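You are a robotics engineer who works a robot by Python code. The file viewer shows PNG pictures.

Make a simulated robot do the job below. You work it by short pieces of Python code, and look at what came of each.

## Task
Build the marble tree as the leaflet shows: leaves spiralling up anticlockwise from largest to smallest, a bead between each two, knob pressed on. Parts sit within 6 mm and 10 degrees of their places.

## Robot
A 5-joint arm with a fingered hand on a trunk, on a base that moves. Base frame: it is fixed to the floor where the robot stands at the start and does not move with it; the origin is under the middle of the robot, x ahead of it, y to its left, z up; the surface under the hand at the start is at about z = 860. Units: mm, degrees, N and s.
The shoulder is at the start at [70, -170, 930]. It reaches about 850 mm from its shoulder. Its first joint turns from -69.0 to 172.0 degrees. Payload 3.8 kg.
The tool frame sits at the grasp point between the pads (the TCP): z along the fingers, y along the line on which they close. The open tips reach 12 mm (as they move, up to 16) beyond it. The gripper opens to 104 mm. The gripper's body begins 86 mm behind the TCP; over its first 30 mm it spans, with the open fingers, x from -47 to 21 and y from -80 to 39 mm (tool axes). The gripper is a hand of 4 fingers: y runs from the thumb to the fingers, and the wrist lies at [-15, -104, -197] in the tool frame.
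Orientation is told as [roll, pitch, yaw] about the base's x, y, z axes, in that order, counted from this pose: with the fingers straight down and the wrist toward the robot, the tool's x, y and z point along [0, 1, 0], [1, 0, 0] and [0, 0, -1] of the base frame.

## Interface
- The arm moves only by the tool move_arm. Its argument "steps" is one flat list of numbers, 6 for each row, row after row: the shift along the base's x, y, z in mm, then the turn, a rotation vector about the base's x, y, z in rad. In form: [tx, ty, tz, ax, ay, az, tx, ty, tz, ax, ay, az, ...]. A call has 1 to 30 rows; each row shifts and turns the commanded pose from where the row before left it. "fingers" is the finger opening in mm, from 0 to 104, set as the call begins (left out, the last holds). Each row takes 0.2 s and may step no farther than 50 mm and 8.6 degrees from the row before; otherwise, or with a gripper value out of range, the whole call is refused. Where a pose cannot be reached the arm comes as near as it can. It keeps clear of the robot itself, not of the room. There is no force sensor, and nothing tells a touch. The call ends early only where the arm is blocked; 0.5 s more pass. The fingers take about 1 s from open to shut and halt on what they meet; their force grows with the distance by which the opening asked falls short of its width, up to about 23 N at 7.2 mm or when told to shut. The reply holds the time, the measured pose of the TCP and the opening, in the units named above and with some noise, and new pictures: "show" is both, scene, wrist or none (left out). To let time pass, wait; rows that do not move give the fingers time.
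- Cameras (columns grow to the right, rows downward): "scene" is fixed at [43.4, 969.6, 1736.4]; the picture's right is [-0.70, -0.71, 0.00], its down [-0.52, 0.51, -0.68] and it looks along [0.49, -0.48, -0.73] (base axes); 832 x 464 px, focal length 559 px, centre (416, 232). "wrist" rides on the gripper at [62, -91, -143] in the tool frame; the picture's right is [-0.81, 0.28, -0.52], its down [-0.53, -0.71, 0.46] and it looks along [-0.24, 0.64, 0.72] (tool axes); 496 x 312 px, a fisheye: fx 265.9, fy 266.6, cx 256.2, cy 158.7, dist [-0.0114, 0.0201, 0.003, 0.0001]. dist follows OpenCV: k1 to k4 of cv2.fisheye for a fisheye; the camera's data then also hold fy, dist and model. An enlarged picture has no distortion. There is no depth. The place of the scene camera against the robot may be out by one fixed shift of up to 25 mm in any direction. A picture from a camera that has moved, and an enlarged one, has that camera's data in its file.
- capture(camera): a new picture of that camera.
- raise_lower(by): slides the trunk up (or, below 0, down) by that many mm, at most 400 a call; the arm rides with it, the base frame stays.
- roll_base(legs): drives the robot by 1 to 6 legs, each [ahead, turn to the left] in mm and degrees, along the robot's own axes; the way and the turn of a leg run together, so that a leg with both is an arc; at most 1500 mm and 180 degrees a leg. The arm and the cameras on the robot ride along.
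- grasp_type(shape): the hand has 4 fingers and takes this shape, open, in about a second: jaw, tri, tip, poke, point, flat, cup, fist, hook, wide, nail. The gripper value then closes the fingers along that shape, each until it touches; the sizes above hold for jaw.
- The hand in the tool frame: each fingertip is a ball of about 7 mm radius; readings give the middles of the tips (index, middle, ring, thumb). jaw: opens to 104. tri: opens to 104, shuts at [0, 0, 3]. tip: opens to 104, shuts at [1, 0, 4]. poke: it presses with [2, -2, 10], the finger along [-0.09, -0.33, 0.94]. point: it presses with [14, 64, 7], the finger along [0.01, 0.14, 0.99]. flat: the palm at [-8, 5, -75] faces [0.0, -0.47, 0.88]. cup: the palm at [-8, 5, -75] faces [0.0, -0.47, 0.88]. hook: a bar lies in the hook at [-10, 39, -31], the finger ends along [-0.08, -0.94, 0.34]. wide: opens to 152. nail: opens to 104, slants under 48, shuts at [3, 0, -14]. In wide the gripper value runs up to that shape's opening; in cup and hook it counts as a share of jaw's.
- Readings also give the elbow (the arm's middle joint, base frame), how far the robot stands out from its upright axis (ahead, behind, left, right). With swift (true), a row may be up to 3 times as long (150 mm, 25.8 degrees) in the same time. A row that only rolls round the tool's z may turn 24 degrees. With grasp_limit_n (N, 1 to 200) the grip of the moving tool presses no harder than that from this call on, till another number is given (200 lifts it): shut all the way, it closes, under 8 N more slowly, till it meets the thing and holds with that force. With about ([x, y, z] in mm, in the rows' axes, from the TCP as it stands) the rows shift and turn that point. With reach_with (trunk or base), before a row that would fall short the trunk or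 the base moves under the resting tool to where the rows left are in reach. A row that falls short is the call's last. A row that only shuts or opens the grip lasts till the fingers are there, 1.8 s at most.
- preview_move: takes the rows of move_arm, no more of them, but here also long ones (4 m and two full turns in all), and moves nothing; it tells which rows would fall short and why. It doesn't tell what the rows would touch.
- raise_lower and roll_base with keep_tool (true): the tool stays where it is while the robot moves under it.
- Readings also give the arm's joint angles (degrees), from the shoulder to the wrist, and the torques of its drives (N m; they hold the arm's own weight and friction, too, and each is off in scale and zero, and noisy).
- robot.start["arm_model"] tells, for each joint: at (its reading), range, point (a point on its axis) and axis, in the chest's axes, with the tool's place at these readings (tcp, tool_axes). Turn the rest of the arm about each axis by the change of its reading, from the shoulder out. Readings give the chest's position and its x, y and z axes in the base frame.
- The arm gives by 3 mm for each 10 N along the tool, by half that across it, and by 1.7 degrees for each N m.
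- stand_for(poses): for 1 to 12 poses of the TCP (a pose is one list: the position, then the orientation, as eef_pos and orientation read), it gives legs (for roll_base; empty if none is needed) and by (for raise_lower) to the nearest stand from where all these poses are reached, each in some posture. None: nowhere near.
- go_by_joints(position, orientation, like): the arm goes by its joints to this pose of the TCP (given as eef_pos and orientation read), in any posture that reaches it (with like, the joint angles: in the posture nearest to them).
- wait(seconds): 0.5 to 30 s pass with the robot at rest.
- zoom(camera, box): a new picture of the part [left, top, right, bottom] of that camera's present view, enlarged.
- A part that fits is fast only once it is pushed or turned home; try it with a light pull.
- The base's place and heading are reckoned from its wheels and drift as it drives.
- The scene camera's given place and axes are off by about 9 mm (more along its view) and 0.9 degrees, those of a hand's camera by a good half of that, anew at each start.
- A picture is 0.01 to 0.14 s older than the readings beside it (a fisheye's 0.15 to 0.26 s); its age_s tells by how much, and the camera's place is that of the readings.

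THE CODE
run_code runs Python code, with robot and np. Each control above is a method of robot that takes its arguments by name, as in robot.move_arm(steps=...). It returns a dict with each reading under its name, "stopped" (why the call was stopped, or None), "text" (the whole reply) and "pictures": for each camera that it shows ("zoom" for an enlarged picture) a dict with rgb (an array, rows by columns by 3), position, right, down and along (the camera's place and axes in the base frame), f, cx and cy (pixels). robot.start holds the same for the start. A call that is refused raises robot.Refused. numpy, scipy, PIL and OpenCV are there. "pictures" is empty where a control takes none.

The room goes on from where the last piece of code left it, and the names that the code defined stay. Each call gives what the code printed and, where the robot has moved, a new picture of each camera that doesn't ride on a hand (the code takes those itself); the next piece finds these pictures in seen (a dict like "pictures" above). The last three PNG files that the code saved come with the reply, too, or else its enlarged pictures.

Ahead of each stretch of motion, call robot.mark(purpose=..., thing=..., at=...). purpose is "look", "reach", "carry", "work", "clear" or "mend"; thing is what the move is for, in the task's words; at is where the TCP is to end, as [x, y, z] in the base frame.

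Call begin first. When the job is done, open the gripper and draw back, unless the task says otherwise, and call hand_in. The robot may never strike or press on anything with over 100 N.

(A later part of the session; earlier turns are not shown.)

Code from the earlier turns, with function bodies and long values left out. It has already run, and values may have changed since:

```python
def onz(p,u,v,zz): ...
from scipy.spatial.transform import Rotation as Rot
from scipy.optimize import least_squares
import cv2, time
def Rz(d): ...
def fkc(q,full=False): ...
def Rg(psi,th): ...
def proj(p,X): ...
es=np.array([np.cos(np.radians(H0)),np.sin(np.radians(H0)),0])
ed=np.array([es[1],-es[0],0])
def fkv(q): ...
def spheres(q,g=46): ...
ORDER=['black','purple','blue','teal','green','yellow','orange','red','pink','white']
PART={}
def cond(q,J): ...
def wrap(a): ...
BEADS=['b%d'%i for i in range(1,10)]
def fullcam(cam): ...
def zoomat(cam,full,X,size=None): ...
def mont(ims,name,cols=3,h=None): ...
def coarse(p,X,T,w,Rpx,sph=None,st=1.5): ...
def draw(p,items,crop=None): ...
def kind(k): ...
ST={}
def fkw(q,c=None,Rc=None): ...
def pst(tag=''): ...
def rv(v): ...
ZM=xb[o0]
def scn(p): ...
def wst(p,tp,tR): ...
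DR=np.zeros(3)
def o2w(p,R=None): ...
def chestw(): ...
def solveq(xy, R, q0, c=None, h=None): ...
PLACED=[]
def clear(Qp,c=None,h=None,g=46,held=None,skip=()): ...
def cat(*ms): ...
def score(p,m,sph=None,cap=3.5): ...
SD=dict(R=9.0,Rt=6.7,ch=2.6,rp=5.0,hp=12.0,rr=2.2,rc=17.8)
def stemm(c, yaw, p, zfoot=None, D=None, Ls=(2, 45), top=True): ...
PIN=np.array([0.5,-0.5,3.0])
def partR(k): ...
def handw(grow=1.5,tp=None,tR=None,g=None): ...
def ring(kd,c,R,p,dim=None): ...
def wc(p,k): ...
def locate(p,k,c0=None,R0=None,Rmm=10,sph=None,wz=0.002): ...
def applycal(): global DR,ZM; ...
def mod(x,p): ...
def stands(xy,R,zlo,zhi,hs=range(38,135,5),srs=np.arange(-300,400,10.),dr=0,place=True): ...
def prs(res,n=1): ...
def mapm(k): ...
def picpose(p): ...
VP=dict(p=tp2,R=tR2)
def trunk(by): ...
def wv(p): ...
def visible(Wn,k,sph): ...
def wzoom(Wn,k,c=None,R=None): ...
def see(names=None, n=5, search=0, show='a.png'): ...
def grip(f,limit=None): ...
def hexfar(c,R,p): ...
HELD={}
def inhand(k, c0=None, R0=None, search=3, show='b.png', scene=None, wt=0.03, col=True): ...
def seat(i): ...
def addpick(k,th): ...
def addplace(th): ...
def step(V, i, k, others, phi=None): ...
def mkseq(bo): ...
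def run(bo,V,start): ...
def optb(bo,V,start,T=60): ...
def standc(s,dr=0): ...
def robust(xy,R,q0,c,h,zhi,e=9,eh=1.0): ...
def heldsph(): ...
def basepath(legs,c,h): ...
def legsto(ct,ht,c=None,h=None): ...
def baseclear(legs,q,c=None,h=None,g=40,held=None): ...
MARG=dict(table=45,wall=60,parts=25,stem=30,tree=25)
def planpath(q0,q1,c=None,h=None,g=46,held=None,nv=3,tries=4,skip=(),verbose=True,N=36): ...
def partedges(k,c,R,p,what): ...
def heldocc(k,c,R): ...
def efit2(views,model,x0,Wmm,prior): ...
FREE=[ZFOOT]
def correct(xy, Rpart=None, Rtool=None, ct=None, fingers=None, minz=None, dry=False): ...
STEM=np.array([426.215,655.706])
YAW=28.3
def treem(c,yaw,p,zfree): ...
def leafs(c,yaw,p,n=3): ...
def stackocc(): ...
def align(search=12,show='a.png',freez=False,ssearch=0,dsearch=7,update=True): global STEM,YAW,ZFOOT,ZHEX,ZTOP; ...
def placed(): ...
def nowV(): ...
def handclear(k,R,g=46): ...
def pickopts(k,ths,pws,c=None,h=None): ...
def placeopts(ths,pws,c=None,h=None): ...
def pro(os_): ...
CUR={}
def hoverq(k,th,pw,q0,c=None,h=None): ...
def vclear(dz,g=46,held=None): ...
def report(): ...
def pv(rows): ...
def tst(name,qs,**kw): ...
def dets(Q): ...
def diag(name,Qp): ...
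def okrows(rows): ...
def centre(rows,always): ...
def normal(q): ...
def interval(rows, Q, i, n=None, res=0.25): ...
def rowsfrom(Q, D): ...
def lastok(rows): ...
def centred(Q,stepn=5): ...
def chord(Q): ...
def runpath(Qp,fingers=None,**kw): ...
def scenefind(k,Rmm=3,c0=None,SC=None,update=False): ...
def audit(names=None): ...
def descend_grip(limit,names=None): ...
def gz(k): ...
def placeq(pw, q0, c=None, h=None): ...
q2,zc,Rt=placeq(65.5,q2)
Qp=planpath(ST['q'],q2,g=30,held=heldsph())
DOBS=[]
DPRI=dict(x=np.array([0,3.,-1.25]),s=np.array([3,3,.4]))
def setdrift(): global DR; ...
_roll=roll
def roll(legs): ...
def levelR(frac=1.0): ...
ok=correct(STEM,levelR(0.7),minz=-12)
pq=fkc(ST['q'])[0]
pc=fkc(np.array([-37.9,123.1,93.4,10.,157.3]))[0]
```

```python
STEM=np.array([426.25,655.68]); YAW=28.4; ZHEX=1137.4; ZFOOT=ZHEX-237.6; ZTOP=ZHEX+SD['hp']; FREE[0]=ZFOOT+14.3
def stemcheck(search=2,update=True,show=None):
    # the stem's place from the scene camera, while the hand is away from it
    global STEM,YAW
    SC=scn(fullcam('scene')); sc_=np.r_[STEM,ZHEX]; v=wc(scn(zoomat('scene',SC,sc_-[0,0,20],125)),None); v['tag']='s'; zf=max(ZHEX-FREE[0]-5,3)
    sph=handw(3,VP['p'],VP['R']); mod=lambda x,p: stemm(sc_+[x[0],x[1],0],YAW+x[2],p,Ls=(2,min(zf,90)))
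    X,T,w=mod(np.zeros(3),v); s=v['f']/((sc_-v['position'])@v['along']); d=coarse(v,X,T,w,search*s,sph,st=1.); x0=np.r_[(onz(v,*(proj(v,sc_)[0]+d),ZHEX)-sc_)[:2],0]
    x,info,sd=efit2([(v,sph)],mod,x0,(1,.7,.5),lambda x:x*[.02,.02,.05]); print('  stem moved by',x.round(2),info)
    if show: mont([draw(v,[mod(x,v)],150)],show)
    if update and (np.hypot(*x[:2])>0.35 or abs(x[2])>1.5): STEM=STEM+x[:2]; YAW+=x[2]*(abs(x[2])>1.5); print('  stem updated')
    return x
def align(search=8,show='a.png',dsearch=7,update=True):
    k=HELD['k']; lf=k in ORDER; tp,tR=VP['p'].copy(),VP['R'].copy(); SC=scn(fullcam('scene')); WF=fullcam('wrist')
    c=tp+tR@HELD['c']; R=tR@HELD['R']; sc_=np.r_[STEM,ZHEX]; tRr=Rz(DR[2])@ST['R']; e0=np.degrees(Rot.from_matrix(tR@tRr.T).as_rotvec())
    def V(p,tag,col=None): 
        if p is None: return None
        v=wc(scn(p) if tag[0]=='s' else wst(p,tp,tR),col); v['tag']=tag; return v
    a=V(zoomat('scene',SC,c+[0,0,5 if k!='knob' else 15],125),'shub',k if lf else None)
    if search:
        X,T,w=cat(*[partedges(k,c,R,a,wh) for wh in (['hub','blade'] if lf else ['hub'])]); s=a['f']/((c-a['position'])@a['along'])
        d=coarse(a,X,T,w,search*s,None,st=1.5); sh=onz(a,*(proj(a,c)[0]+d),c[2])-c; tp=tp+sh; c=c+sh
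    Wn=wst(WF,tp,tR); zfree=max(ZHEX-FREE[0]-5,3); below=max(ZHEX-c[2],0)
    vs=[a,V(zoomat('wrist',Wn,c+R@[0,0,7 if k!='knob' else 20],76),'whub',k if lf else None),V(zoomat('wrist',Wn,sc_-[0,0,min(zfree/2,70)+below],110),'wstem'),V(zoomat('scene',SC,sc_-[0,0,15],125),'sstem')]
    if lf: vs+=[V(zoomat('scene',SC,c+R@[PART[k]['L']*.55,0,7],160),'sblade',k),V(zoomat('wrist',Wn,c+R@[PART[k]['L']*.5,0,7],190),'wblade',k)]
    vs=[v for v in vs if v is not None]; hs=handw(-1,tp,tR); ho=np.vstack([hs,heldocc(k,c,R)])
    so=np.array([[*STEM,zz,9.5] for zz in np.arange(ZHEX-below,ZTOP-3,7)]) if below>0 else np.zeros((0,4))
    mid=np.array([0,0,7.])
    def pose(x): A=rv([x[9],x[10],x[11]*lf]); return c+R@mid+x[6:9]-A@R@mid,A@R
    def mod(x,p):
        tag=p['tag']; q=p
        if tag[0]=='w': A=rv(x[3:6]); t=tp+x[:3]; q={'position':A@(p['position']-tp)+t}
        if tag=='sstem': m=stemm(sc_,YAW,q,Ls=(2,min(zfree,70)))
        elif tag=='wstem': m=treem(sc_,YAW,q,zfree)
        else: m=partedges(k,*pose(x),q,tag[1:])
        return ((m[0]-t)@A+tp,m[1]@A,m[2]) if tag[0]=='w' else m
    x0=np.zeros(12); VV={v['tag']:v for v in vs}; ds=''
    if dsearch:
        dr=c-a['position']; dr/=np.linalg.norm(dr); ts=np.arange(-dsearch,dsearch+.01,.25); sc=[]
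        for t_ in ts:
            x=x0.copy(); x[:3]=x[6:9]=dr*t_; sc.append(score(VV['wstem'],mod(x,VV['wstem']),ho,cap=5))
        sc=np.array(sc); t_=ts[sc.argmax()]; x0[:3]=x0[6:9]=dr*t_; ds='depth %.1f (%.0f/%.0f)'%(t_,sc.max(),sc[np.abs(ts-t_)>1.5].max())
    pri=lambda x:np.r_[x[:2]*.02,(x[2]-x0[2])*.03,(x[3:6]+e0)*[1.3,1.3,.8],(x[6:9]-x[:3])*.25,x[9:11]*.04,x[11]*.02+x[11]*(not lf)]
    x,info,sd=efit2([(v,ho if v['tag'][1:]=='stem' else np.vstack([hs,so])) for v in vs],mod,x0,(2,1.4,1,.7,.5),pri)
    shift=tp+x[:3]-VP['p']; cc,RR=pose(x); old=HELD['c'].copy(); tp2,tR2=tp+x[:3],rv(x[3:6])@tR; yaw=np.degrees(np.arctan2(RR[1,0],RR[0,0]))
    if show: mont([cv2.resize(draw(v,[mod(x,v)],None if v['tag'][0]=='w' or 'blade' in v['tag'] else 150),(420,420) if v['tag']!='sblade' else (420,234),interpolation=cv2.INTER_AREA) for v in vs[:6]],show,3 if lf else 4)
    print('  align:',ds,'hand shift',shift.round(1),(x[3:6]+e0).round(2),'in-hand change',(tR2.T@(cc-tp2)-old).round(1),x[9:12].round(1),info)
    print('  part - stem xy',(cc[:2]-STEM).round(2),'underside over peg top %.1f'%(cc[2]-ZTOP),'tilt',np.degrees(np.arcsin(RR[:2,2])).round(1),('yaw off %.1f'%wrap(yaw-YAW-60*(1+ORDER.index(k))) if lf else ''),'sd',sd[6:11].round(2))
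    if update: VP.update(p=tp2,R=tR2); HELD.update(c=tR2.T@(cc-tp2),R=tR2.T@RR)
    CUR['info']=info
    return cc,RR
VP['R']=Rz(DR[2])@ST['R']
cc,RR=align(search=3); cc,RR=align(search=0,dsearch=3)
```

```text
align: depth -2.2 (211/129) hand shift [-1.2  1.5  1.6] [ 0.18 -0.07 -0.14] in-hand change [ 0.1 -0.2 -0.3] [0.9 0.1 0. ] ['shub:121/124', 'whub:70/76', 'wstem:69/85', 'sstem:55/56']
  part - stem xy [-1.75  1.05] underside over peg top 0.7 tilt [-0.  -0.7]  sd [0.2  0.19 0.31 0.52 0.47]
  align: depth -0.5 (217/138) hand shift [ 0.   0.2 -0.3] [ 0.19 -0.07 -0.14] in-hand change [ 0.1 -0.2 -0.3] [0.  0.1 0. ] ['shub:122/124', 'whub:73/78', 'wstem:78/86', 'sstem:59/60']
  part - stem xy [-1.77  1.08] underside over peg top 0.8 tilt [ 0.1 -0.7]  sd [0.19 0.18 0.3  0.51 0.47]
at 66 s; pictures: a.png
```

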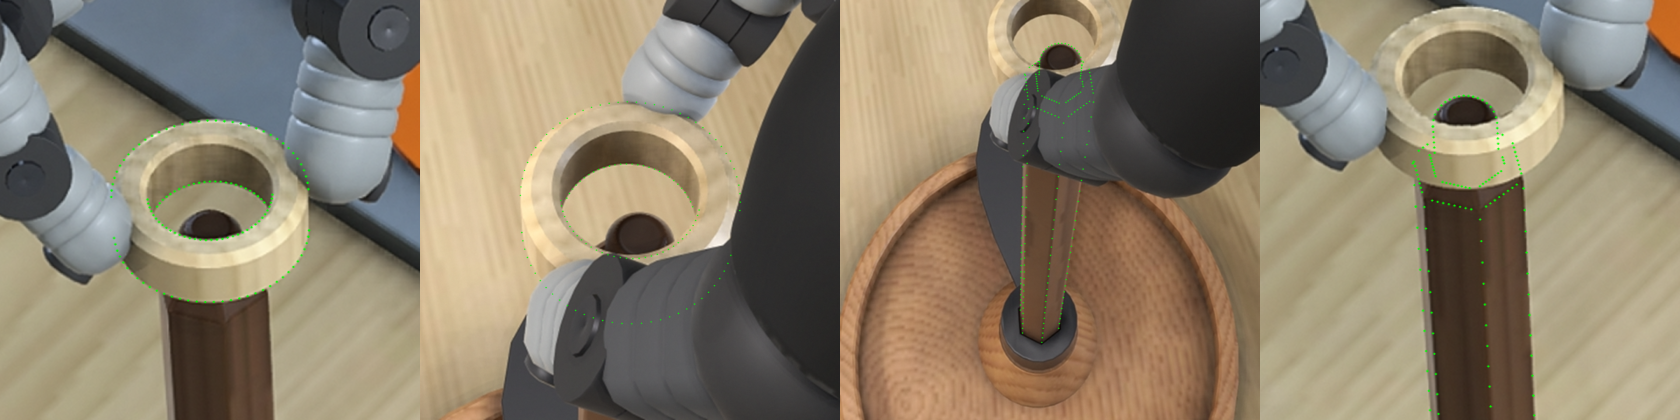

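```python
ok=correct(STEM,levelR(0.5),minz=-6); cc,RR=align(search=2,dsearch=4)
off=np.linalg.norm(cc[:2]-STEM)
if off<1.2:
    trunk(-(cc[2]-ZHEX+16)); pst(); cc,RR=align(search=2,dsearch=4)
```

```text
correct by [ 1.77 -1.01] [-0.4 -0.  -0. ] dz -2.7 q [-38.1 123.   93.2   9.9 157.1] margin 14.9
  moved 1 rows, chord 0.0 offsets [] q err [ 0.1 -0.3  0.4 -0.5 -0.2]
  align: depth -2.0 (207/111) hand shift [-1.5  0.5  1. ] [ 0.17  0.01 -0.11] in-hand change [ 0.  -0.  -0.1] [0.3 0.1 0. ] ['shub:119/123', 'whub:70/74', 'wstem:75/80', 'sstem:53/54']
  part - stem xy [-1.19  0.63] underside over peg top -0.8 tilt [ 0.2 -0.6]  sd [0.19 0.18 0.3  0.52 0.48]
at 67 s; pictures: scene, a.png
```

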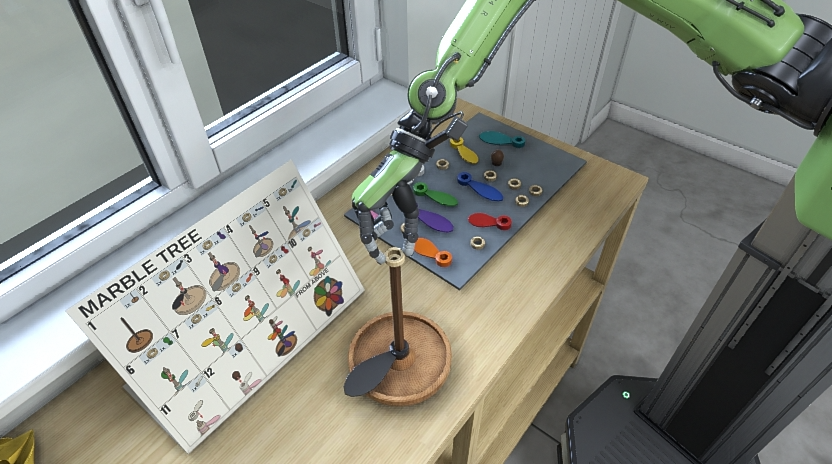

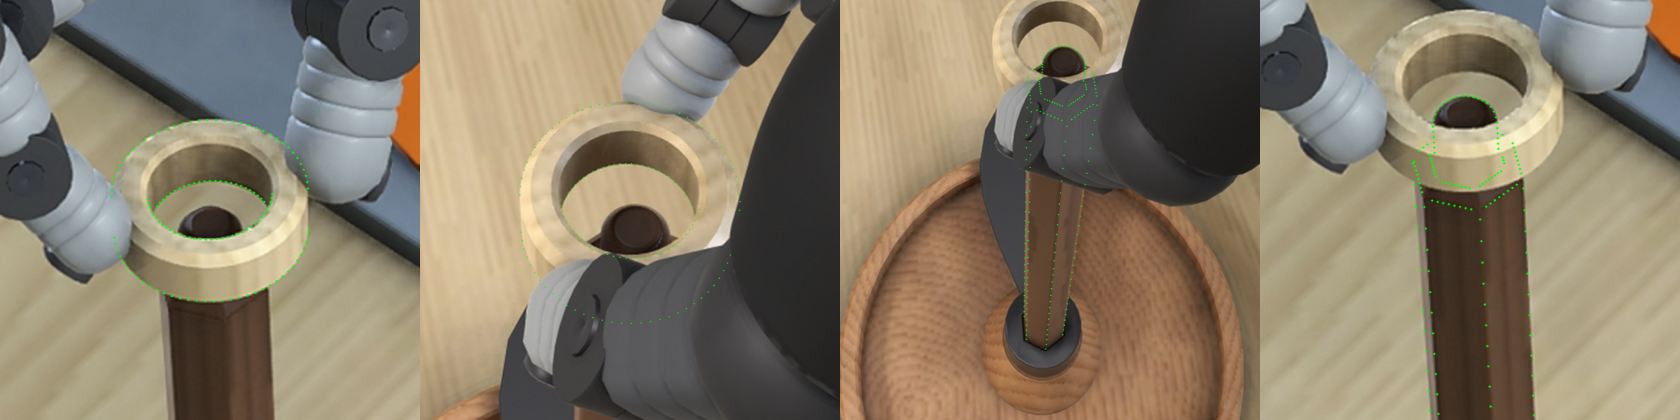

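```python
def thread(cc,depth=18):
    old=HELD['c'].copy(); trunk(-(cc[2]-ZHEX+depth)); cc,RR=align(search=2,dsearch=4)
    slip=np.linalg.norm(HELD['c']-old); tilt=np.degrees(np.arccos(RR[2,2])); ok=slip<2.0 and np.linalg.norm(cc[:2]-STEM)<1.3 and tilt<5 and cc[2]<ZHEX-depth+4
    print('  threaded' if ok else '  NOT THREADED','slip %.1f tilt %.1f'%(slip,tilt),ST['tau']); return ok,cc
def seatcheck(show='b.png'):
    k=HELD['k']; SC=scn(fullcam('scene')); c=np.r_[STEM,FREE[0]]; R=Rz(YAW+60*(1+ORDER.index(k))) if k in ORDER else np.eye(3)
    a=wc(scn(zoomat('scene',SC,c+[0,0,10],110)),None); a['tag']='s'; sph=np.vstack([handw(0,VP['p'],VP['R']),[[*STEM,zz,9.5] for zz in np.arange(FREE[0]+16,ZTOP,7)]])
    def mod(x,p):
        X,T,w=ring(kind(k),c+x[:3],R,p); w=w.copy(); w[144+(len(w)-144)//2:]=0; return X,T,w
    zs=np.arange(-2,10,.25); sc=[score(a,mod(np.array([0,0,z_]),a),sph) for z_ in zs]
    x,info,sd=efit2([(a,sph)],mod,np.array([0,0,zs[np.argmax(sc)]]),(.8,.5),lambda x:x*[1,1,.01]); print('  gap over seat %.2f'%x[2],x[:2].round(2),info)
    if show: mont([draw(a,[mod(x,a)])],show,h=560)
    return x[2]
def slide(cc,over=0.8):
    trunk(-(cc[2]-FREE[0]+over)); print('  slid',ST['p'],ST['tau'],ST['g']); return seatcheck()
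ok,cc=thread(cc)
if ok: gap=slide(cc)
```

```text
align: depth 1.8 (261/164) hand shift [ 1.1 -0.2 -0.8] [ 0.12  0.06 -0.09] in-hand change [-0.5 -0.8  0.3] [ 0.2 -0.5  0. ] ['shub:76/79', 'whub:13/24', 'wstem:101/114', 'sstem:110/124']
  part - stem xy [-0.19 -0.47] underside over peg top -30.4 tilt [-0.4 -0.8]  sd [0.12 0.11 0.21 0.87 0.82]
  threaded slip 1.0 tilt 0.9 [11.53  6.22 -1.95 -0.1   0.07]
  slid [417.  657.9 923.1] [11.06  6.06 -2.17 -0.08  0.07] 25.5
  gap over seat 1.56 [-0.19 -0.25] ['s:66/73']
at 71 s; pictures: scene, a.png, b.png
```

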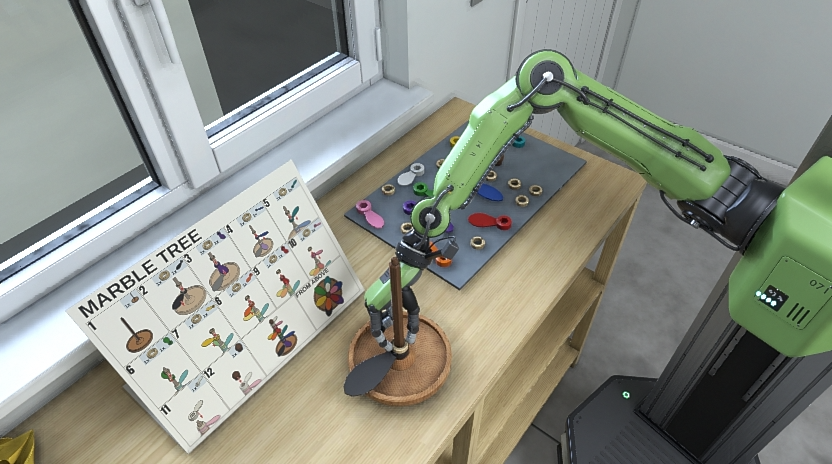

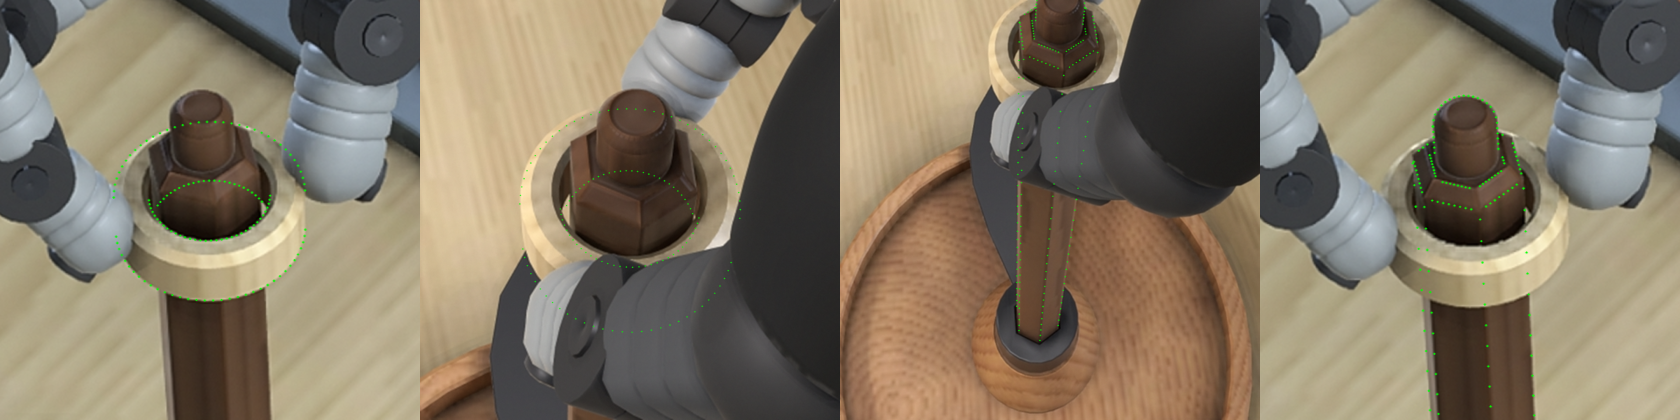

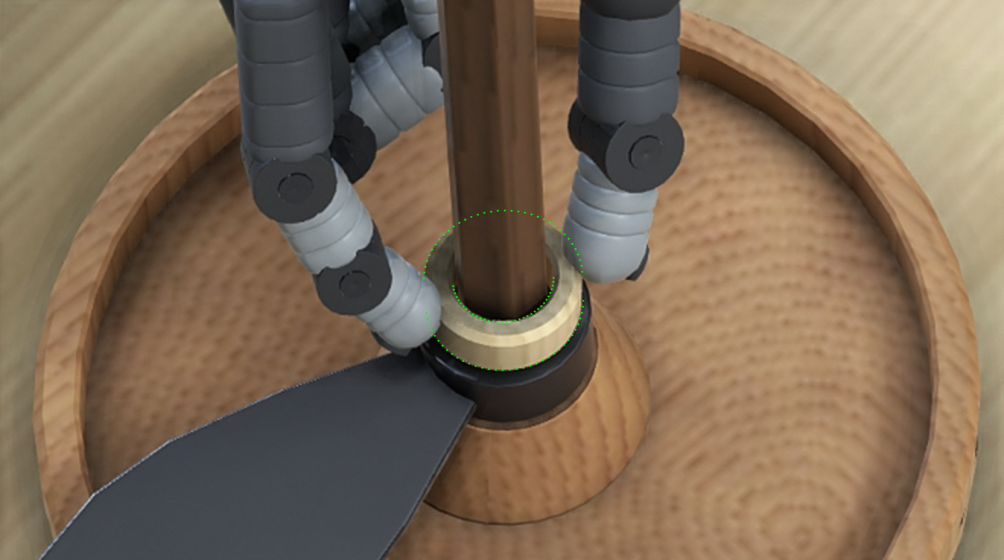

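```python
robot.mark(purpose="clear",thing="bead",at=[426,656,950])
grip(46); seatcheck(); placed(); stemcheck(); audit(['purple'])
print('pick'); pro(pickopts('purple',(28,31,34,38),range(54,100,3)))
for th,pw in ((30,24),(30,30),(34,28)):
    print('place',th,pw); prs(stands(STEM,Rg(pw,th),FREE[0]+10,ZTOP+25,hs=range(53,130,5)))
```

```text
gap over seat 0.67 [-0.17 -0.26] ['s:77/88']
  stem moved by [-0.1  -0.    0.01] ['s:124/136']
  audit: purple 0.4 (57%)
pick
place 30 24
h 63 s [390] best 390.0 1.97 [-46. 116.  48.  38. 163.] 1472 9 137
h 88 s [350, 360, 370, 380, 390] best 390.0 1.5 [113.  51.  14. -76.  19.] 965 12 137
h 93 s [300, 310, 320, 330, 340, 350, 360, 370, 380, 390] best 390.0 1.41 [113.  57.  17. -77.  16.] 981 15 137
h 98 s [270, 280, 290, 300, 310, 320, 330, 340, 350, 360, 370, 380, 390] best 390.0 1.41 [114.  64.  20. -78.  14.] 998 18 137
h 103 s [250, 260, 270, 280, 290, 300, 310, 320, 330, 340, 350, 360, 370, 380, 390] best 390.0 1.49 [115.  71.  22. -79.  11.] 1015 20 137
h 108 s [240, 250, 260, 270, 280, 290, 300, 310, 320, 330, 340, 350, 360, 370, 380, 390] best 390.0 1.6 [116.  79.  24. -79.   8.] 1034 22 137
h 113 s [240, 250, 260, 270, 280, 290, 300, 310, 320, 330, 340, 350, 360, 370, 380, 390] best 380.0 1.75 [117.  84.  25. -78.   6.] 1049 23 137
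h 118 s [240, 250, 260, 270, 280, 290, 300, 310, 320, 330, 340, 350, 360, 370, 380, 390] best 360.0 1.96 [117.  89.  25. -76.   6.] 1059 23 137
h 123 s [240, 250, 260, 270, 280, 290, 300, 310, 320, 330, 340, 350, 360, 370, 380, 390] best 350.0 2.27 [118.  95.  25. -74.   4.] 1075 23 137
h 128 s [240, 250, 260, 270, 280, 290, 300, 310, 320, 330, 340, 350, 360, 370, 380, 390] best 330.0 2.77 [118.  99.  25. -71.   4.] 1086 23 137
place 30 30
h 63 s [370, 380, 390] best 390.0 2.08 [-44. 111.  45.  45. 154.] 1475 18 134
h 68 s [330, 340, 350] best 350.0 2.16 [-45. 112.  44.  43. 159.] 1481 13 134
h 93 s [390] best 390.0 1.6 [117.  56.  12. -77.  12.] 969 10 134
h 98 s [340, 350, 360, 370, 380, 390] best 390.0 1.54 [117.  63.  16. -78.   9.] 989 14 134
h 103 s [310, 320, 330, 340, 350, 360, 370, 380, 390] best 390.0 1.62 [118.  70.  18. -79.   6.] 1010 16 134
h 108 s [280, 290, 300, 310, 320, 330, 340, 350, 360, 370, 380, 390] best 390.0 1.75 [119.  77.  21. -79.   3.] 1032 19 134
h 113 s [270, 280, 290, 300, 310, 320, 330, 340, 350, 360, 370, 380, 390] best 380.0 1.93 [120.  83.  22. -78.   1.] 1049 20 134
h 118 s [260, 270, 280, 290, 300, 310, 320, 330, 340, 350, 360, 370, 380, 390] best 360.0 2.2 [120.  88.  22. -76.   0.] 1062 20 134
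h 123 s [260, 270, 280, 290, 300, 310, 320, 330, 340, 350, 360, 370, 380, 390] best 340.0 2.61 [120.  93.  22. -74.   0.] 1074 20 134
h 128 s [260, 270, 280, 290, 300, 310, 320, 330, 340, 350, 360, 370, 380, 390] best 310.0 3.31 [119.  96.  21. -70.   1.] 1081 19 134
place 34 28
h 63 s [360, 370, 380, 390] best 390.0 1.86 [-41. 105.  46.  45. 152.] 1470 20 133
h 68 s [330, 340, 350] best 350.0 1.92 [-42. 106.  44.  43. 156.] 1474 16 133
h 73 s [300, 310] best 310.0 2.03 [-44. 107.  42.  41. 161.] 1479 11 133
h 98 s [350, 360, 370, 380, 390] best 390.0 1.51 [119.  62.  15. -77.  13.] 980 13 133
h 103 s [310, 320, 330, 340, 350, 360, 370, 380, 390] best 390.0 1.55 [120.  69.  18. -79.  10.] 1002 16 133
h 108 s [280, 290, 300, 310, 320, 330, 340, 350, 360, 370, 380, 390] best 390.0 1.66 [121.  76.  21. -79.   6.] 1026 19 133
h 113 s [260, 270, 280, 290, 300, 310, 320, 330, 340, 350, 360, 370, 380, 390] best 370.0 1.84 [121.  81.  22. -77.   6.] 1039 20 133
h 118 s [250, 260, 270, 280, 290, 300, 310, 320, 330, 340, 350, 360, 370, 380, 390] best 350.0 2.08 [121.  86.  22. -75.   5.] 1052 20 133
h 123 s [250, 260, 270, 280, 290, 300, 310, 320, 330, 340, 350, 360, 370, 380, 390] best 330.0 2.44 [121.  91.  22. -73.   4.] 1065 20 133
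h 128 s [250, 260, 270, 280, 290, 300, 310, 320, 330, 340, 350, 360, 370, 380, 390] best 310.0 3.06 [122.  95.  22. -70.   4.] 1079 20 133
at 72 s; pictures: scene, b.png
```

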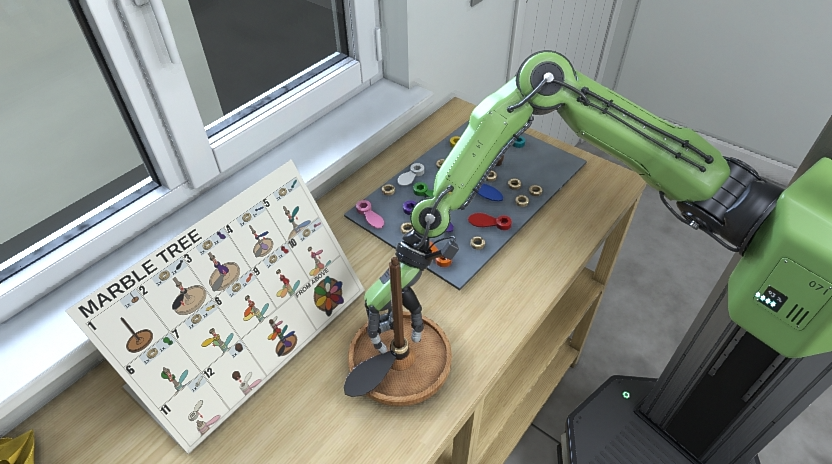

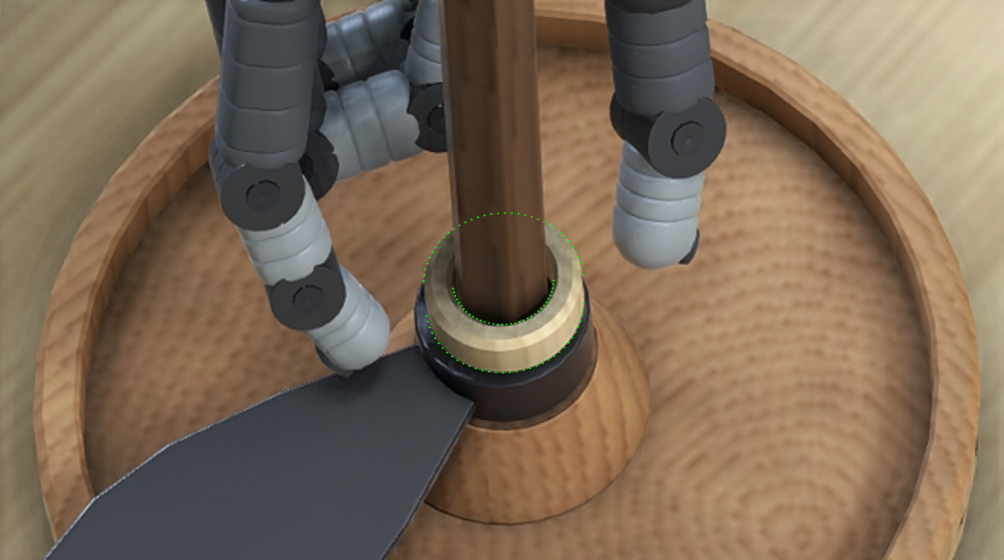

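```python
off=np.arctan2(-29.6,283.6); FREE[0]+=0.5; PLACED[-1]=(PLACED[-1][0],None,FREE[0])
print('pick'); pro(pickopts('purple',(28,31,34,38),range(54,100,3)))
for th,pw in ((30,24),(30,30),(34,28)):
    print('place',th,pw); prs(stands(STEM,Rg(pw,th),FREE[0]+10,ZTOP+25,hs=range(53,130,5)))
```

```text
pick
  th 28 psi 54 [-45.  83.  47.  45. 123.] z 1251 c 1.01 mar 21 hc 16
  th 28 psi 57 [-45.  84.  45.  49. 122.] z 1238 c 1.07 mar 21 hc 17
  th 28 psi 60 [-46.  85.  43.  53. 121.] z 1224 c 1.14 mar 20 hc 17
  th 28 psi 63 [-46.  87.  41.  57. 120.] z 1208 c 1.23 mar 20 hc 18
  th 28 psi 66 [-46.  88.  38.  62. 120.] z 1192 c 1.34 mar 20 hc 17
  th 28 psi 69 [-46.  90.  36.  66. 119.] z 1173 c 1.50 mar 20 hc 15
  th 31 psi 54 [-44.  82.  44.  49. 124.] z 1238 c 1.08 mar 22 hc 13
  th 31 psi 57 [-44.  84.  42.  53. 124.] z 1223 c 1.15 mar 22 hc 14
  th 31 psi 60 [-44.  85.  40.  58. 123.] z 1207 c 1.24 mar 22 hc 15
  th 31 psi 63 [-44.  87.  38.  62. 123.] z 1190 c 1.36 mar 22 hc 16
  th 31 psi 66 [-45.  89.  35.  67. 122.] z 1170 c 1.53 mar 21 hc 16
  th 34 psi 54 [-42.  82.  42.  53. 126.] z 1225 c 1.15 mar 24 hc 11
  th 34 psi 57 [-43.  84.  39.  58. 126.] z 1208 c 1.24 mar 23 hc 11
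  th 34 psi 60 [-43.  86.  37.  62. 126.] z 1189 c 1.37 mar 23 hc 12
  th 34 psi 63 [-43.  87.  35.  67. 125.] z 1168 c 1.54 mar 23 hc 13
  th 38 psi 54 [-40.  82.  38.  59. 129.] z 1204 c 1.27 mar 26 hc 7
  th 38 psi 57 [-41.  84.  36.  64. 129.] z 1184 c 1.40 mar 25 hc 8
  th 38 psi 60 [-41.  86.  33.  68. 129.] z 1162 c 1.59 mar 25 hc 9
place 30 24
h 63 s [390] best 390.0 0.82 [-46. 116. 131. -46. 163.] 1472 9 137
h 78 s [30] best 30.0 11.14 [ 37.  15.  83. -76.  60.] 1463 38 137
h 83 s [-20] best -20.0 13.33 [ 43.  18.  75. -75.  62.] 1437 40 137
h 88 s [-60] best -60.0 9.63 [ 45.  21.  65. -67.  65.] 1466 44 137
h 93 s [-100] best -100.0 8.68 [ 49.  25.  54. -61.  66.] 1473 48 137
h 98 s [-140, -140, -130] best -130.0 4.55 [ 67.  31.  53. -78.  60.] 1299 37 137
h 103 s [-160, -150] best -150.0 2.86 [ 71.  36.  48. -77.  59.] 1275 38 137
h 108 s [-180, -170, -160] best -160.0 1.85 [ 75.  42.  45. -78.  58.] 1243 37 137
h 113 s [-200, -190, -180, -170] best -170.0 1.38 [ 78.  48.  42. -78.  56.] 1225 37 137
h 118 s [-210, -200, -190, -180] best -180.0 1.23 [ 80.  53.  38. -77.  55.] 1218 36 137
h 123 s [-210, -200, -190, -180] best -180.0 1.09 [ 82.  59.  38. -78.  53.] 1199 36 137
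h 128 s [-210, -200, -190, -180] best -180.0 1.12 [ 84.  66.  37. -78.  51.] 1187 35 137
place 30 30
h 63 s [370, 380, 390] best 370.0 0.73 [-44. 119. 129. -38. 162.] 1458 10 134
h 68 s [340, 350] best 340.0 0.74 [-45. 116. 127. -40. 163.] 1473 9 134
h 88 s [-120, -110] best -110.0 5.72 [ 73.  20.  49. -77.  52.] 1276 38 134
h 93 s [-150, -140, -130] best -130.0 3.56 [ 77.  25.  43. -75.  51.] 1256 40 134
h 98 s [-170, -160, -150, -140] best -140.0 2.27 [ 81.  30.  41. -77.  50.] 1224 38 134
h 103 s [-180, -170, -160, -150] best -150.0 1.64 [ 84.  36.  39. -78.  49.] 1206 37 134
h 108 s [-190, -180, -170, -160] best -160.0 1.28 [ 85.  42.  37. -78.  48.] 1195 35 134
h 113 s [-190, -180, -170] best -170.0 1.19 [ 87.  47.  34. -76.  47.] 1197 32 134
place 34 28
h 58 s [390] best 390.0 0.76 [-39. 121. 131. -36. 165.] 1422 7 133
h 63 s [360, 370, 380, 390] best 360.0 0.75 [-41. 118. 130. -38. 165.] 1439 7 133
h 68 s [330, 340, 350] best 330.0 0.76 [-43. 114. 128. -41. 165.] 1455 7 133
h 73 s [210, 300, 310] best 300.0 0.77 [-44. 111. 125. -42. 165.] 1471 7 133
h 78 s [170] best 170.0 1.46 [ -54.  140.  112.  -38. -162.] 1459 7 133
h 83 s [-100, 140] best 140.0 1.54 [ -58.  136.  108.  -38. -161.] 1481 8 133
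h 88 s [-130] best -130.0 9.71 [ 70.  19.  45. -68.  57.] 1311 42 133
h 93 s [-160, -150, -140] best -140.0 3.74 [ 78.  25.  43. -73.  55.] 1241 41 133
h 98 s [-180, -170, -160] best -160.0 2.76 [ 80.  30.  37. -70.  55.] 1242 35 133
h 103 s [-190, -180, -170, -160] best -160.0 1.76 [ 84.  36.  37. -74.  53.] 1203 35 133
h 108 s [-200, -190, -180] best -180.0 1.64 [ 85.  41.  30. -68.  52.] 1223 28 133
h 113 s [-210, -200] best -200.0 1.81 [ 86.  46.  25. -63.  52.] 1238 23 133
h 128 s [-180] best -180.0 1.17 [ 93.  65.  32. -74.  45.] 1167 30 133
at 72 s; pictures: none, as the robot has not moved
```

```python
def evalstand(R,s,h,q0,zseat,dr=0):
    c=standc(s,dr); t=np.r_[STEM,zseat]-R@PIN; q,dz=solveq(t,R,q0,c,h)
    if q is None: print(s,h,'none'); return
    cl=clear(np.array([q,q]),np.array([c+[0,0,zseat-dz],c+[0,0,ZTOP+30-dz]]),h,g=34); dq,dzz=cond(q[None],fkv(q)[3])
    C,r=spheres(q)[:2]; Cw=C[0]@Rz(h).T+c+[0,0,zseat-dz]
    print(s,h,q.round(),'chest',round(zseat-dz),round(ZTOP+30-dz),'c %.2f'%(dq.max()/9+dzz[0]/25),'robust',robust(t[:2],R,q,c,h,ZTOP+30),{n:round(v.min()) for n,v in cl.items()},'arm low',(Cw[21:,2]-r[21:]-ZM).min().round())
for s,h in ((-185,113),(-190,118),(-195,118),(-195,123)): evalstand(Rg(25,30),s,h,[80,53,38,-77,55],FREE[0]+10)
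for s,h in ((385,61),(400,61),(410,58),(380,63)): evalstand(Rg(27,30),s,h,[-44,119,129,-38,162],FREE[0]+10)
```

```text
-185 113 [ 78.  47.  36. -72.  56.] chest 1012 1256 c 1.57 robust (np.float64(29.5), (1227, 1296)) {'table': 56, 'wall': 135, 'parts': 169, 'stem': 8, 'tree': 3} arm low 64.0
-190 118 [ 81.  53.  34. -73.  54.] chest 993 1237 c 1.33 robust (np.float64(28.2), (1212, 1268)) {'table': 56, 'wall': 135, 'parts': 173, 'stem': 8, 'tree': 3} arm low 60.0
-195 118 [ 80.  52.  32. -70.  54.] chest 1006 1250 c 1.45 robust (np.float64(25.4), (1223, 1287)) {'table': 56, 'wall': 135, 'parts': 179, 'stem': 8, 'tree': 3} arm low 71.0
-195 123 [ 83.  59.  32. -72.  52.] chest 983 1227 c 1.30 robust (np.float64(26.0), (1205, 1255)) {'table': 56, 'wall': 135, 'parts': 180, 'stem': 8, 'tree': 3} arm low 59.0
385 61 [-44. 121. 131. -41. 165.] chest 1216 1460 c 0.76 robust (np.float64(1.5), (1446, 1475)) {'table': 56, 'wall': 134, 'parts': 181, 'stem': 8, 'tree': 3} arm low 227.0
400 61 [-44. 114. 131. -41. 158.] chest 1229 1473 c 0.77 robust (np.float64(-1.4), (1457, 1489)) {'table': 56, 'wall': 134, 'parts': 181, 'stem': 8, 'tree': 3} arm low 225.0
410 58 [-43. 119. 131. -39. 161.] chest 1213 1457 c 0.76 robust (np.float64(3.8), (1441, 1474)) {'table': 56, 'wall': 134, 'parts': 181, 'stem': 8, 'tree': 3} arm low 226.0
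380 63 [-45. 116. 130. -42. 162.] chest 1228 1472 c 0.77 robust (np.float64(-0.6), (1458, 1487)) {'table': 56, 'wall': 134, 'parts': 181, 'stem': 8, 'tree': 3} arm low 226.0
at 72 s; pictures: none, as the robot has not moved
```

```python
def goto_pick(k,th,pw,q0,hover=28,g=48):
    robot.mark(purpose="reach",thing=(k+' leaf' if k in ORDER else 'bead' if k in BEADS else 'knob'),at=[*PART[k]['p'].round().tolist(),round(gz(k))])
    q1,zc=hoverq(k,th,pw,q0); c,h=chestw(); dz=min(zc+hover,1485)-c[2]; print('  hover q',q1.round(1),'trunk by %.0f'%dz)
    cl=vclear(dz,ST['g']); cl0={n:v[0] for n,v in cl.items()}
    if any(v.min()<min(cl0[n]-1.5,8) for n,v in cl.items()): print('  TRUNK PATH NOT CLEAR'); return False
    Qp=planpath(ST['q'],q1,c+[0,0,dz],h,g=g)
    if not pathok(Qp,c+[0,0,dz],h,g): return False
    if abs(dz)>3: trunk(dz)
    Qp=Qp+np.outer(np.linspace(1,0,len(Qp)),ST['q']-Qp[0])
    return runpath(Qp,fingers=g)
def pathok(Qp,c,h,g,held=None):
    cl=clear(Qp,c,h,g,held); bad=[n for n,v in cl.items() if v.min()<min(v[0]-3,v[-1]-3,MARG[n]*.6)]
    if bad: print('  PATH NOT CLEAR',bad)
    return not bad
def look_pick(search=6,names=None):
    k=CUR['k']; info=see(names,search=search); setdrift()
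    Wn=wv(fullcam('wrist')); p=wzoom(Wn,k); o=locate(wc(wv(p),k),k,Rmm=3,sph=handw(0,VP['p'],VP['R']),wz=0.3)
    print('  target vs map',(o['c']-np.r_[PART[k]['p'],ZM]).round(1),'yaw %.1f'%o['dyaw'],o['info']); mont([draw(o['pic'],[o['m']])],'b.png',h=500)
    return report()
ok=goto_pick('purple',30,65,[-45,88,36,64,121]); pst()
if ok: look_pick()
```

```text
hover q [-45.   88.   37.   63.4 121.7] trunk by 80
{'table': (46, 0.0), 'wall': (121, 0.0), 'parts': (161, 0.0), 'stem': (10, 0.0), 'tree': (3, 0.0)}
  path 12 rows, 400 mm (straight 396), worst penalty 0.2 {'table': (31, 1.0), 'wall': (38, 1.0), 'parts': (20, 1.0), 'stem': (10, 0.0), 'tree': (63, 0.13)}
  moved 11 rows, chord 0.4 offsets [[0.0, 0.3, -0.9, -0.6]] q err [ 0.   0.3 -0.3  0.2  0.4]
 t 76.3 tcp [686.6 384.7 909.4] psi 66.2 th 30.1 lev -0.1 q [-45.   88.3  36.7  63.6 122.1] chest [ -18.3  123.6 1208.7] h 85.42 g 47.0 | fk err [-0.9 -0.3  0.5] [-0.   0.1  0. ] stopped None
  offsets [('b8', [0.1, -0.1, -0.2], 133), ('b9', [-0.2, 0.1, 0.6], 124), ('orange', [0.0, 0.2, 0.1], 139), ('green', [0.2, -0.4, -0.5], 98)]
  see ['b8', 'b9', 'orange', 'green'] shift [ 0.08  0.42 -0.65  0.4   0.06  0.23] {'n': 491, 'inl': 0.96, 'med': 0.085}
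  drift [-1.33  3.76 -1.21] base s,d,h 129 1 84.2 residual [-0.1  0.1 -0.7]
  target vs map [0.  0.2 0.1] yaw -0.6 {'n': 67, 'inl': 0.96, 'med': 0.085}
  pinch - part [ 1.94  4.2  27.47] along closing line 4.7 across 0.0 level 0.2
at 76 s; pictures: scene, a.png, b.png
```

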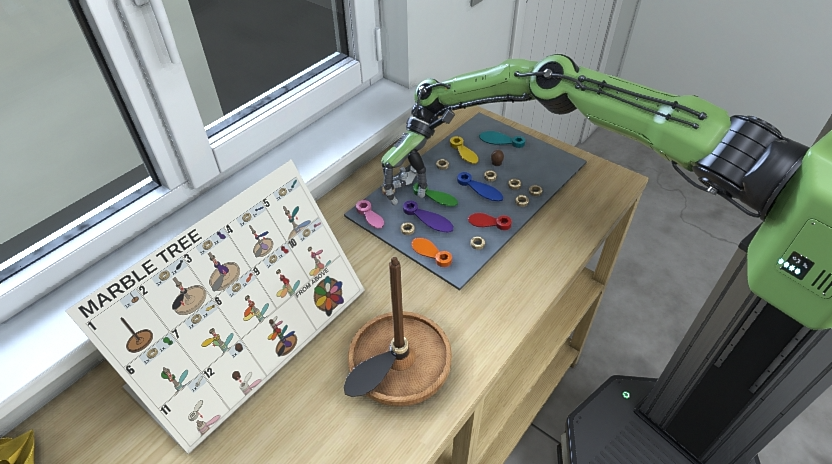

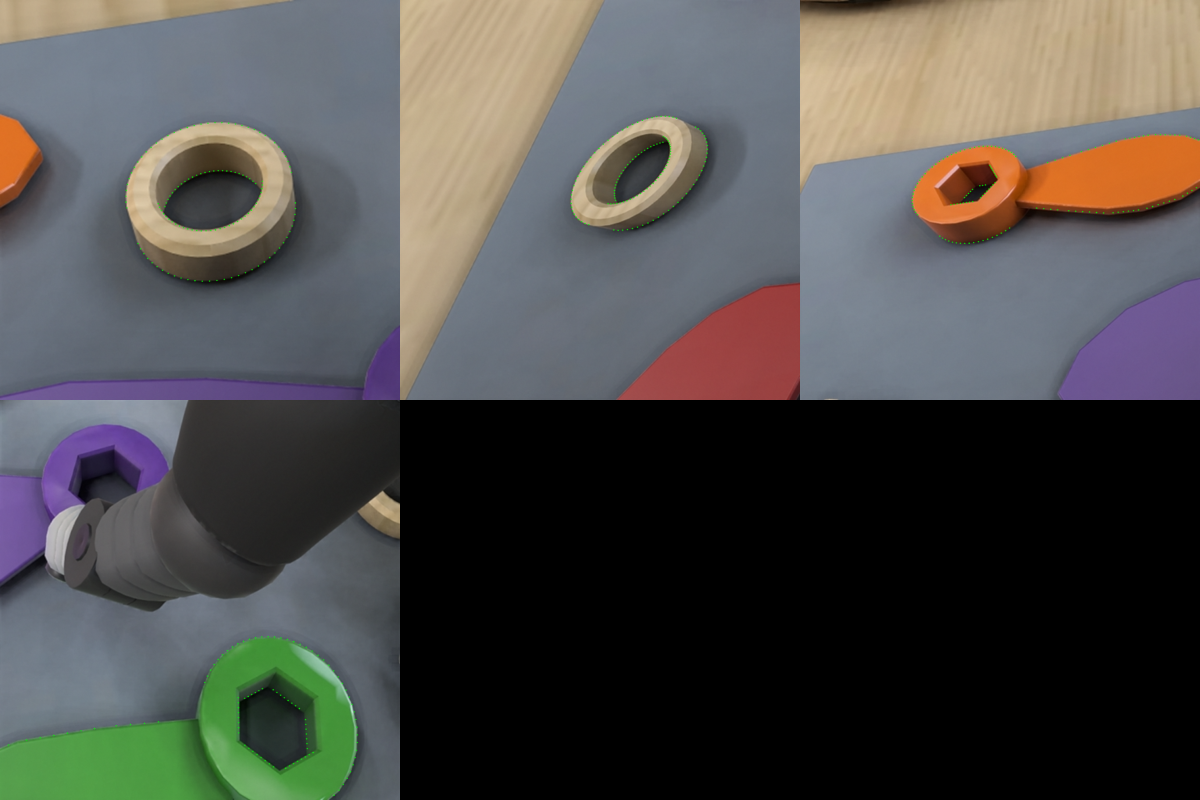

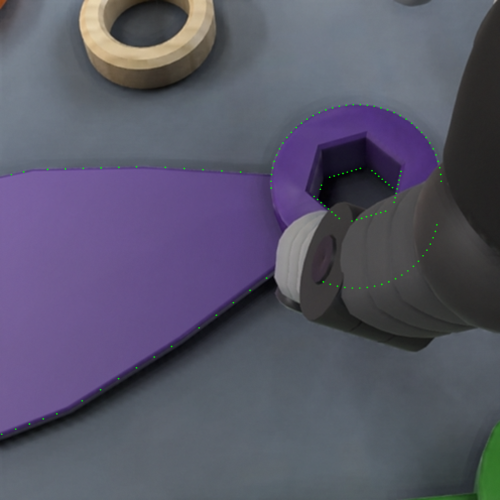

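```python
def cmdpos():
    # where the commanded TCP is now, from the preview's fingertips
    key='fingertips at the last pose, as now bent (base frame)'; ps=[]
    for d in (0,.25,.5,.75):
        t=np.array(robot.preview_move(steps=[d,d,d,0,0,0])[key])-d; ps.append((t-ST['tips']@ST['R'].T)[[0,3]].mean(0))
    return np.mean(ps,0)
print('commanded - reading',(cmdpos()-ST['p']).round(1),'commanded - fk',(cmdpos()-fkw(ST['q'])[0]).round(1))
def descend_grip(limit,names=None):
    k=CUR['k']; e,al,ac=report(); trunk(-e[2]-1.0); see(names,search=2,show=None); e,al,ac=report()
    lo,hi=((-0.5,0.9) if k in BEADS else (-0.8,1.8))
    if not lo<e[2]<hi: trunk(-e[2]+0.2+(0.6 if e[2]<0 else -0.3)); see(names,search=0,show=None); e,al,ac=report()
    if abs(ac)>3 or abs(al)>5: print('  NOT GRIPPED'); return False
    grip(0,limit); gapw=ST['tips'][0,1]-ST['tips'][3,1]-14; print('  width',ST['g'],'tips gap %.1f'%gapw)
    c0=np.r_[PART[k]['p'],ZM]+VP['R'][:,1]*(al-0.3)
    HELD.clear(); inhand(k,VP['R'].T@(c0-VP['p']),VP['R'].T@partR(k),search=3,wt=0.1)
    return 18<gapw<(32 if k in ORDER else 28.5)
correct(PART['purple']['p'],Rtool=VP['R'],ct=PIN,minz=-14); see(search=3,show=None); e,al,ac=report()
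print('commanded - reading',(cmdpos()-ST['p']).round(1),'commanded - fk',(cmdpos()-fkw(ST['q'])[0]).round(1))
if abs(al)<3 and abs(ac)<2: ok=descend_grip(20); pst(); print(ok)
```

```text
commanded - reading [ 0.  -2.3 -0.5] commanded - fk [-0.9 -2.6 -0. ]
  correct by [-1.94 -4.2 ] [0. 0. 0.] dz -7.2 q [-45.1  87.5  37.2  63.1 121.3] margin 20.9
  moved 2 rows, chord 0.0 offsets [] q err [-0.1 -0.   0.   0.1 -0. ]
  offsets [('green', [-0.5, 1.5, -0.9], 109), ('b8', [-0.9, 1.1, 0.4], 132), ('b9', [-0.9, 1.0, 0.1], 120), ('orange', [-0.6, 0.7, 0.8], 137)]
  see ['green', 'b8', 'b9', 'orange'] shift [ 0.92 -1.18 -0.24 -0.08  0.03 -0.06] {'n': 494, 'inl': 0.97, 'med': 0.088}
  pinch - part [ 0.7  -1.18 20.36] along closing line -0.7 across -1.1 level 0.2
commanded - reading [ 1.  -1.2 -0.8] commanded - fk [-0.3 -2.   0.1]
  pinch - part [ 0.7  -1.18 20.36] along closing line -0.7 across -1.1 level 0.2
  offsets [('green', [-0.0, 1.0, -1.7], 99), ('b8', [-0.1, 0.7, -0.3], 132), ('b9', [-0.3, 1.1, -0.7], 113), ('orange', [-0.3, 1.2, -0.7], 124), ('purple', [-0.4, 1.5, -0.9], 94)]
  see ['green', 'b8', 'b9', 'orange', 'purple'] shift [ 0.34 -0.82  0.44  0.05  0.11  0.12] {'n': 570, 'inl': 0.92, 'med': 0.105}
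  pinch - part [ 1.04 -2.   -0.56] along closing line -1.4 across -1.8 level 0.2
  width 28.9 tips gap 32.6
  in hand purple middle [0.88 0.34 6.45] axis [ 0.531  0.018 -0.847] change [-0.02  0.32 -0.52  0.57  0.71 -0.69] world c [689.4 369.8 868.3] tilt [-1.1  1.5] yaw -171.9 {'n': 143, 'inl': 0.93, 'med': 0.103}
 t 78.9 tcp [686.3 378.7 882.1] psi 66.2 th 30.1 lev -0.2 q [-45.3  87.6  37.   63.5 121.4] chest [ -19.4  122.8 1187.9] h 85.42 g 28.9 | fk err [ 1.9 -0.3  0.1] [ 0.   0.  -0.1] stopped None
False
at 79 s; pictures: scene, b.png
```

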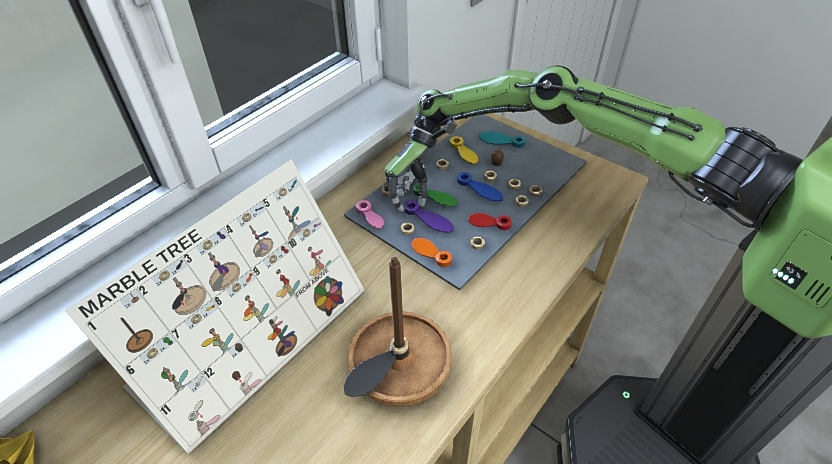

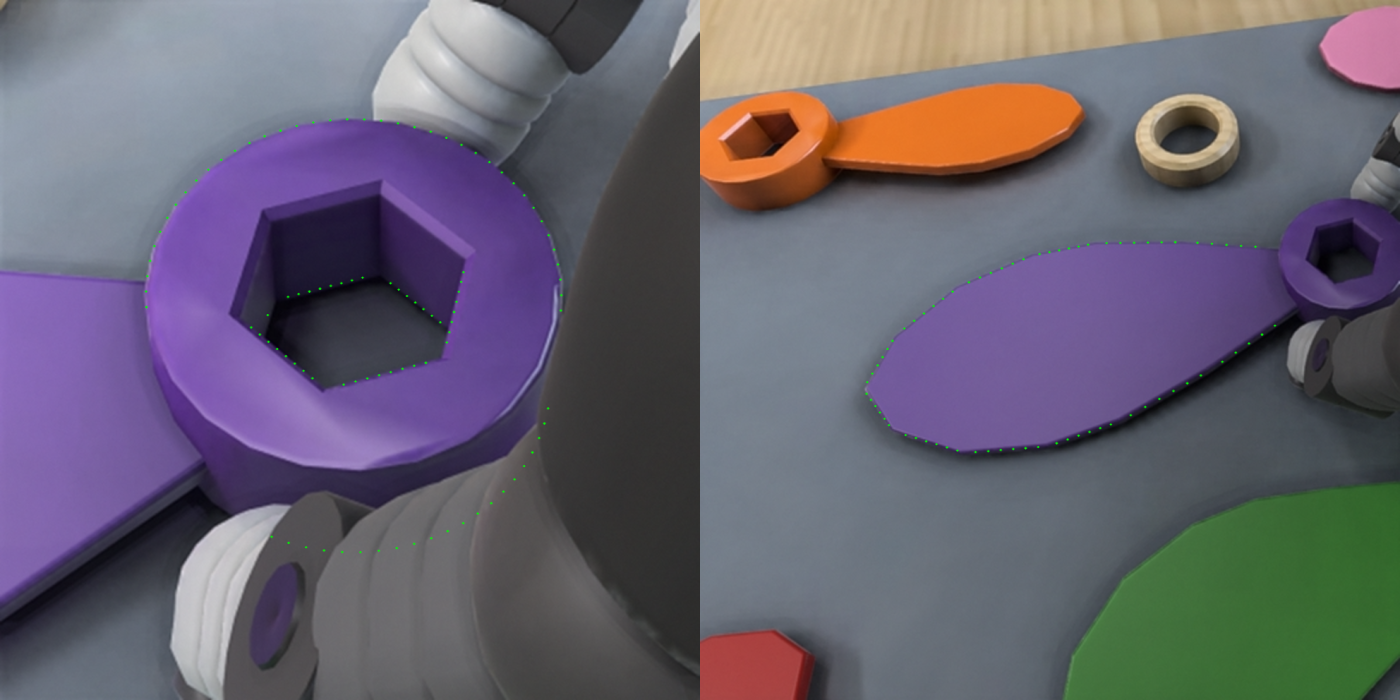

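```python
print(ST['tips'][[0,3]])
robot.mark(purpose="mend",thing="purple leaf",at=[689,370,880])
trunk(1.5); print(ST['tips'][[0,3]],ST['g']); see(['green','b8','b9','orange'],search=2,show=None); report(); inhand('purple',search=3,wt=0.1)
```

```text
[[  0.1  22.    4. ]
 [  1.2 -24.6   4. ]]
[[  0.4  20.1   4.2]
 [  1.1 -22.6   3.4]] 27.9
  offsets [('green', [0.8, 0.2, -0.4], 109), ('b8', [0.2, -0.4, 1.3], 132), ('b9', [0.5, -0.7, 1.5], 116), ('orange', [0.1, -0.5, 1.6], 125)]
  see ['green', 'b8', 'b9', 'orange'] shift [-0.29  0.12 -0.73 -0.09 -0.21 -0.15] {'n': 493, 'inl': 0.93, 'med': 0.089}
  pinch - part [ 0.76 -1.88  0.2 ] along closing line -1.4 across -1.5 level 0.2
  in hand purple middle [ 1.14 -0.12  6.01] axis [ 0.54   0.018 -0.841] change [-0.08 -0.27  0.5  -0.26 -0.61 -0.77] world c [689.  369.4 869.6] tilt [-1.9  1.9] yaw -172.8 {'n': 142, 'inl': 0.92, 'med': 0.094}
at 80 s; pictures: scene, b.png
```

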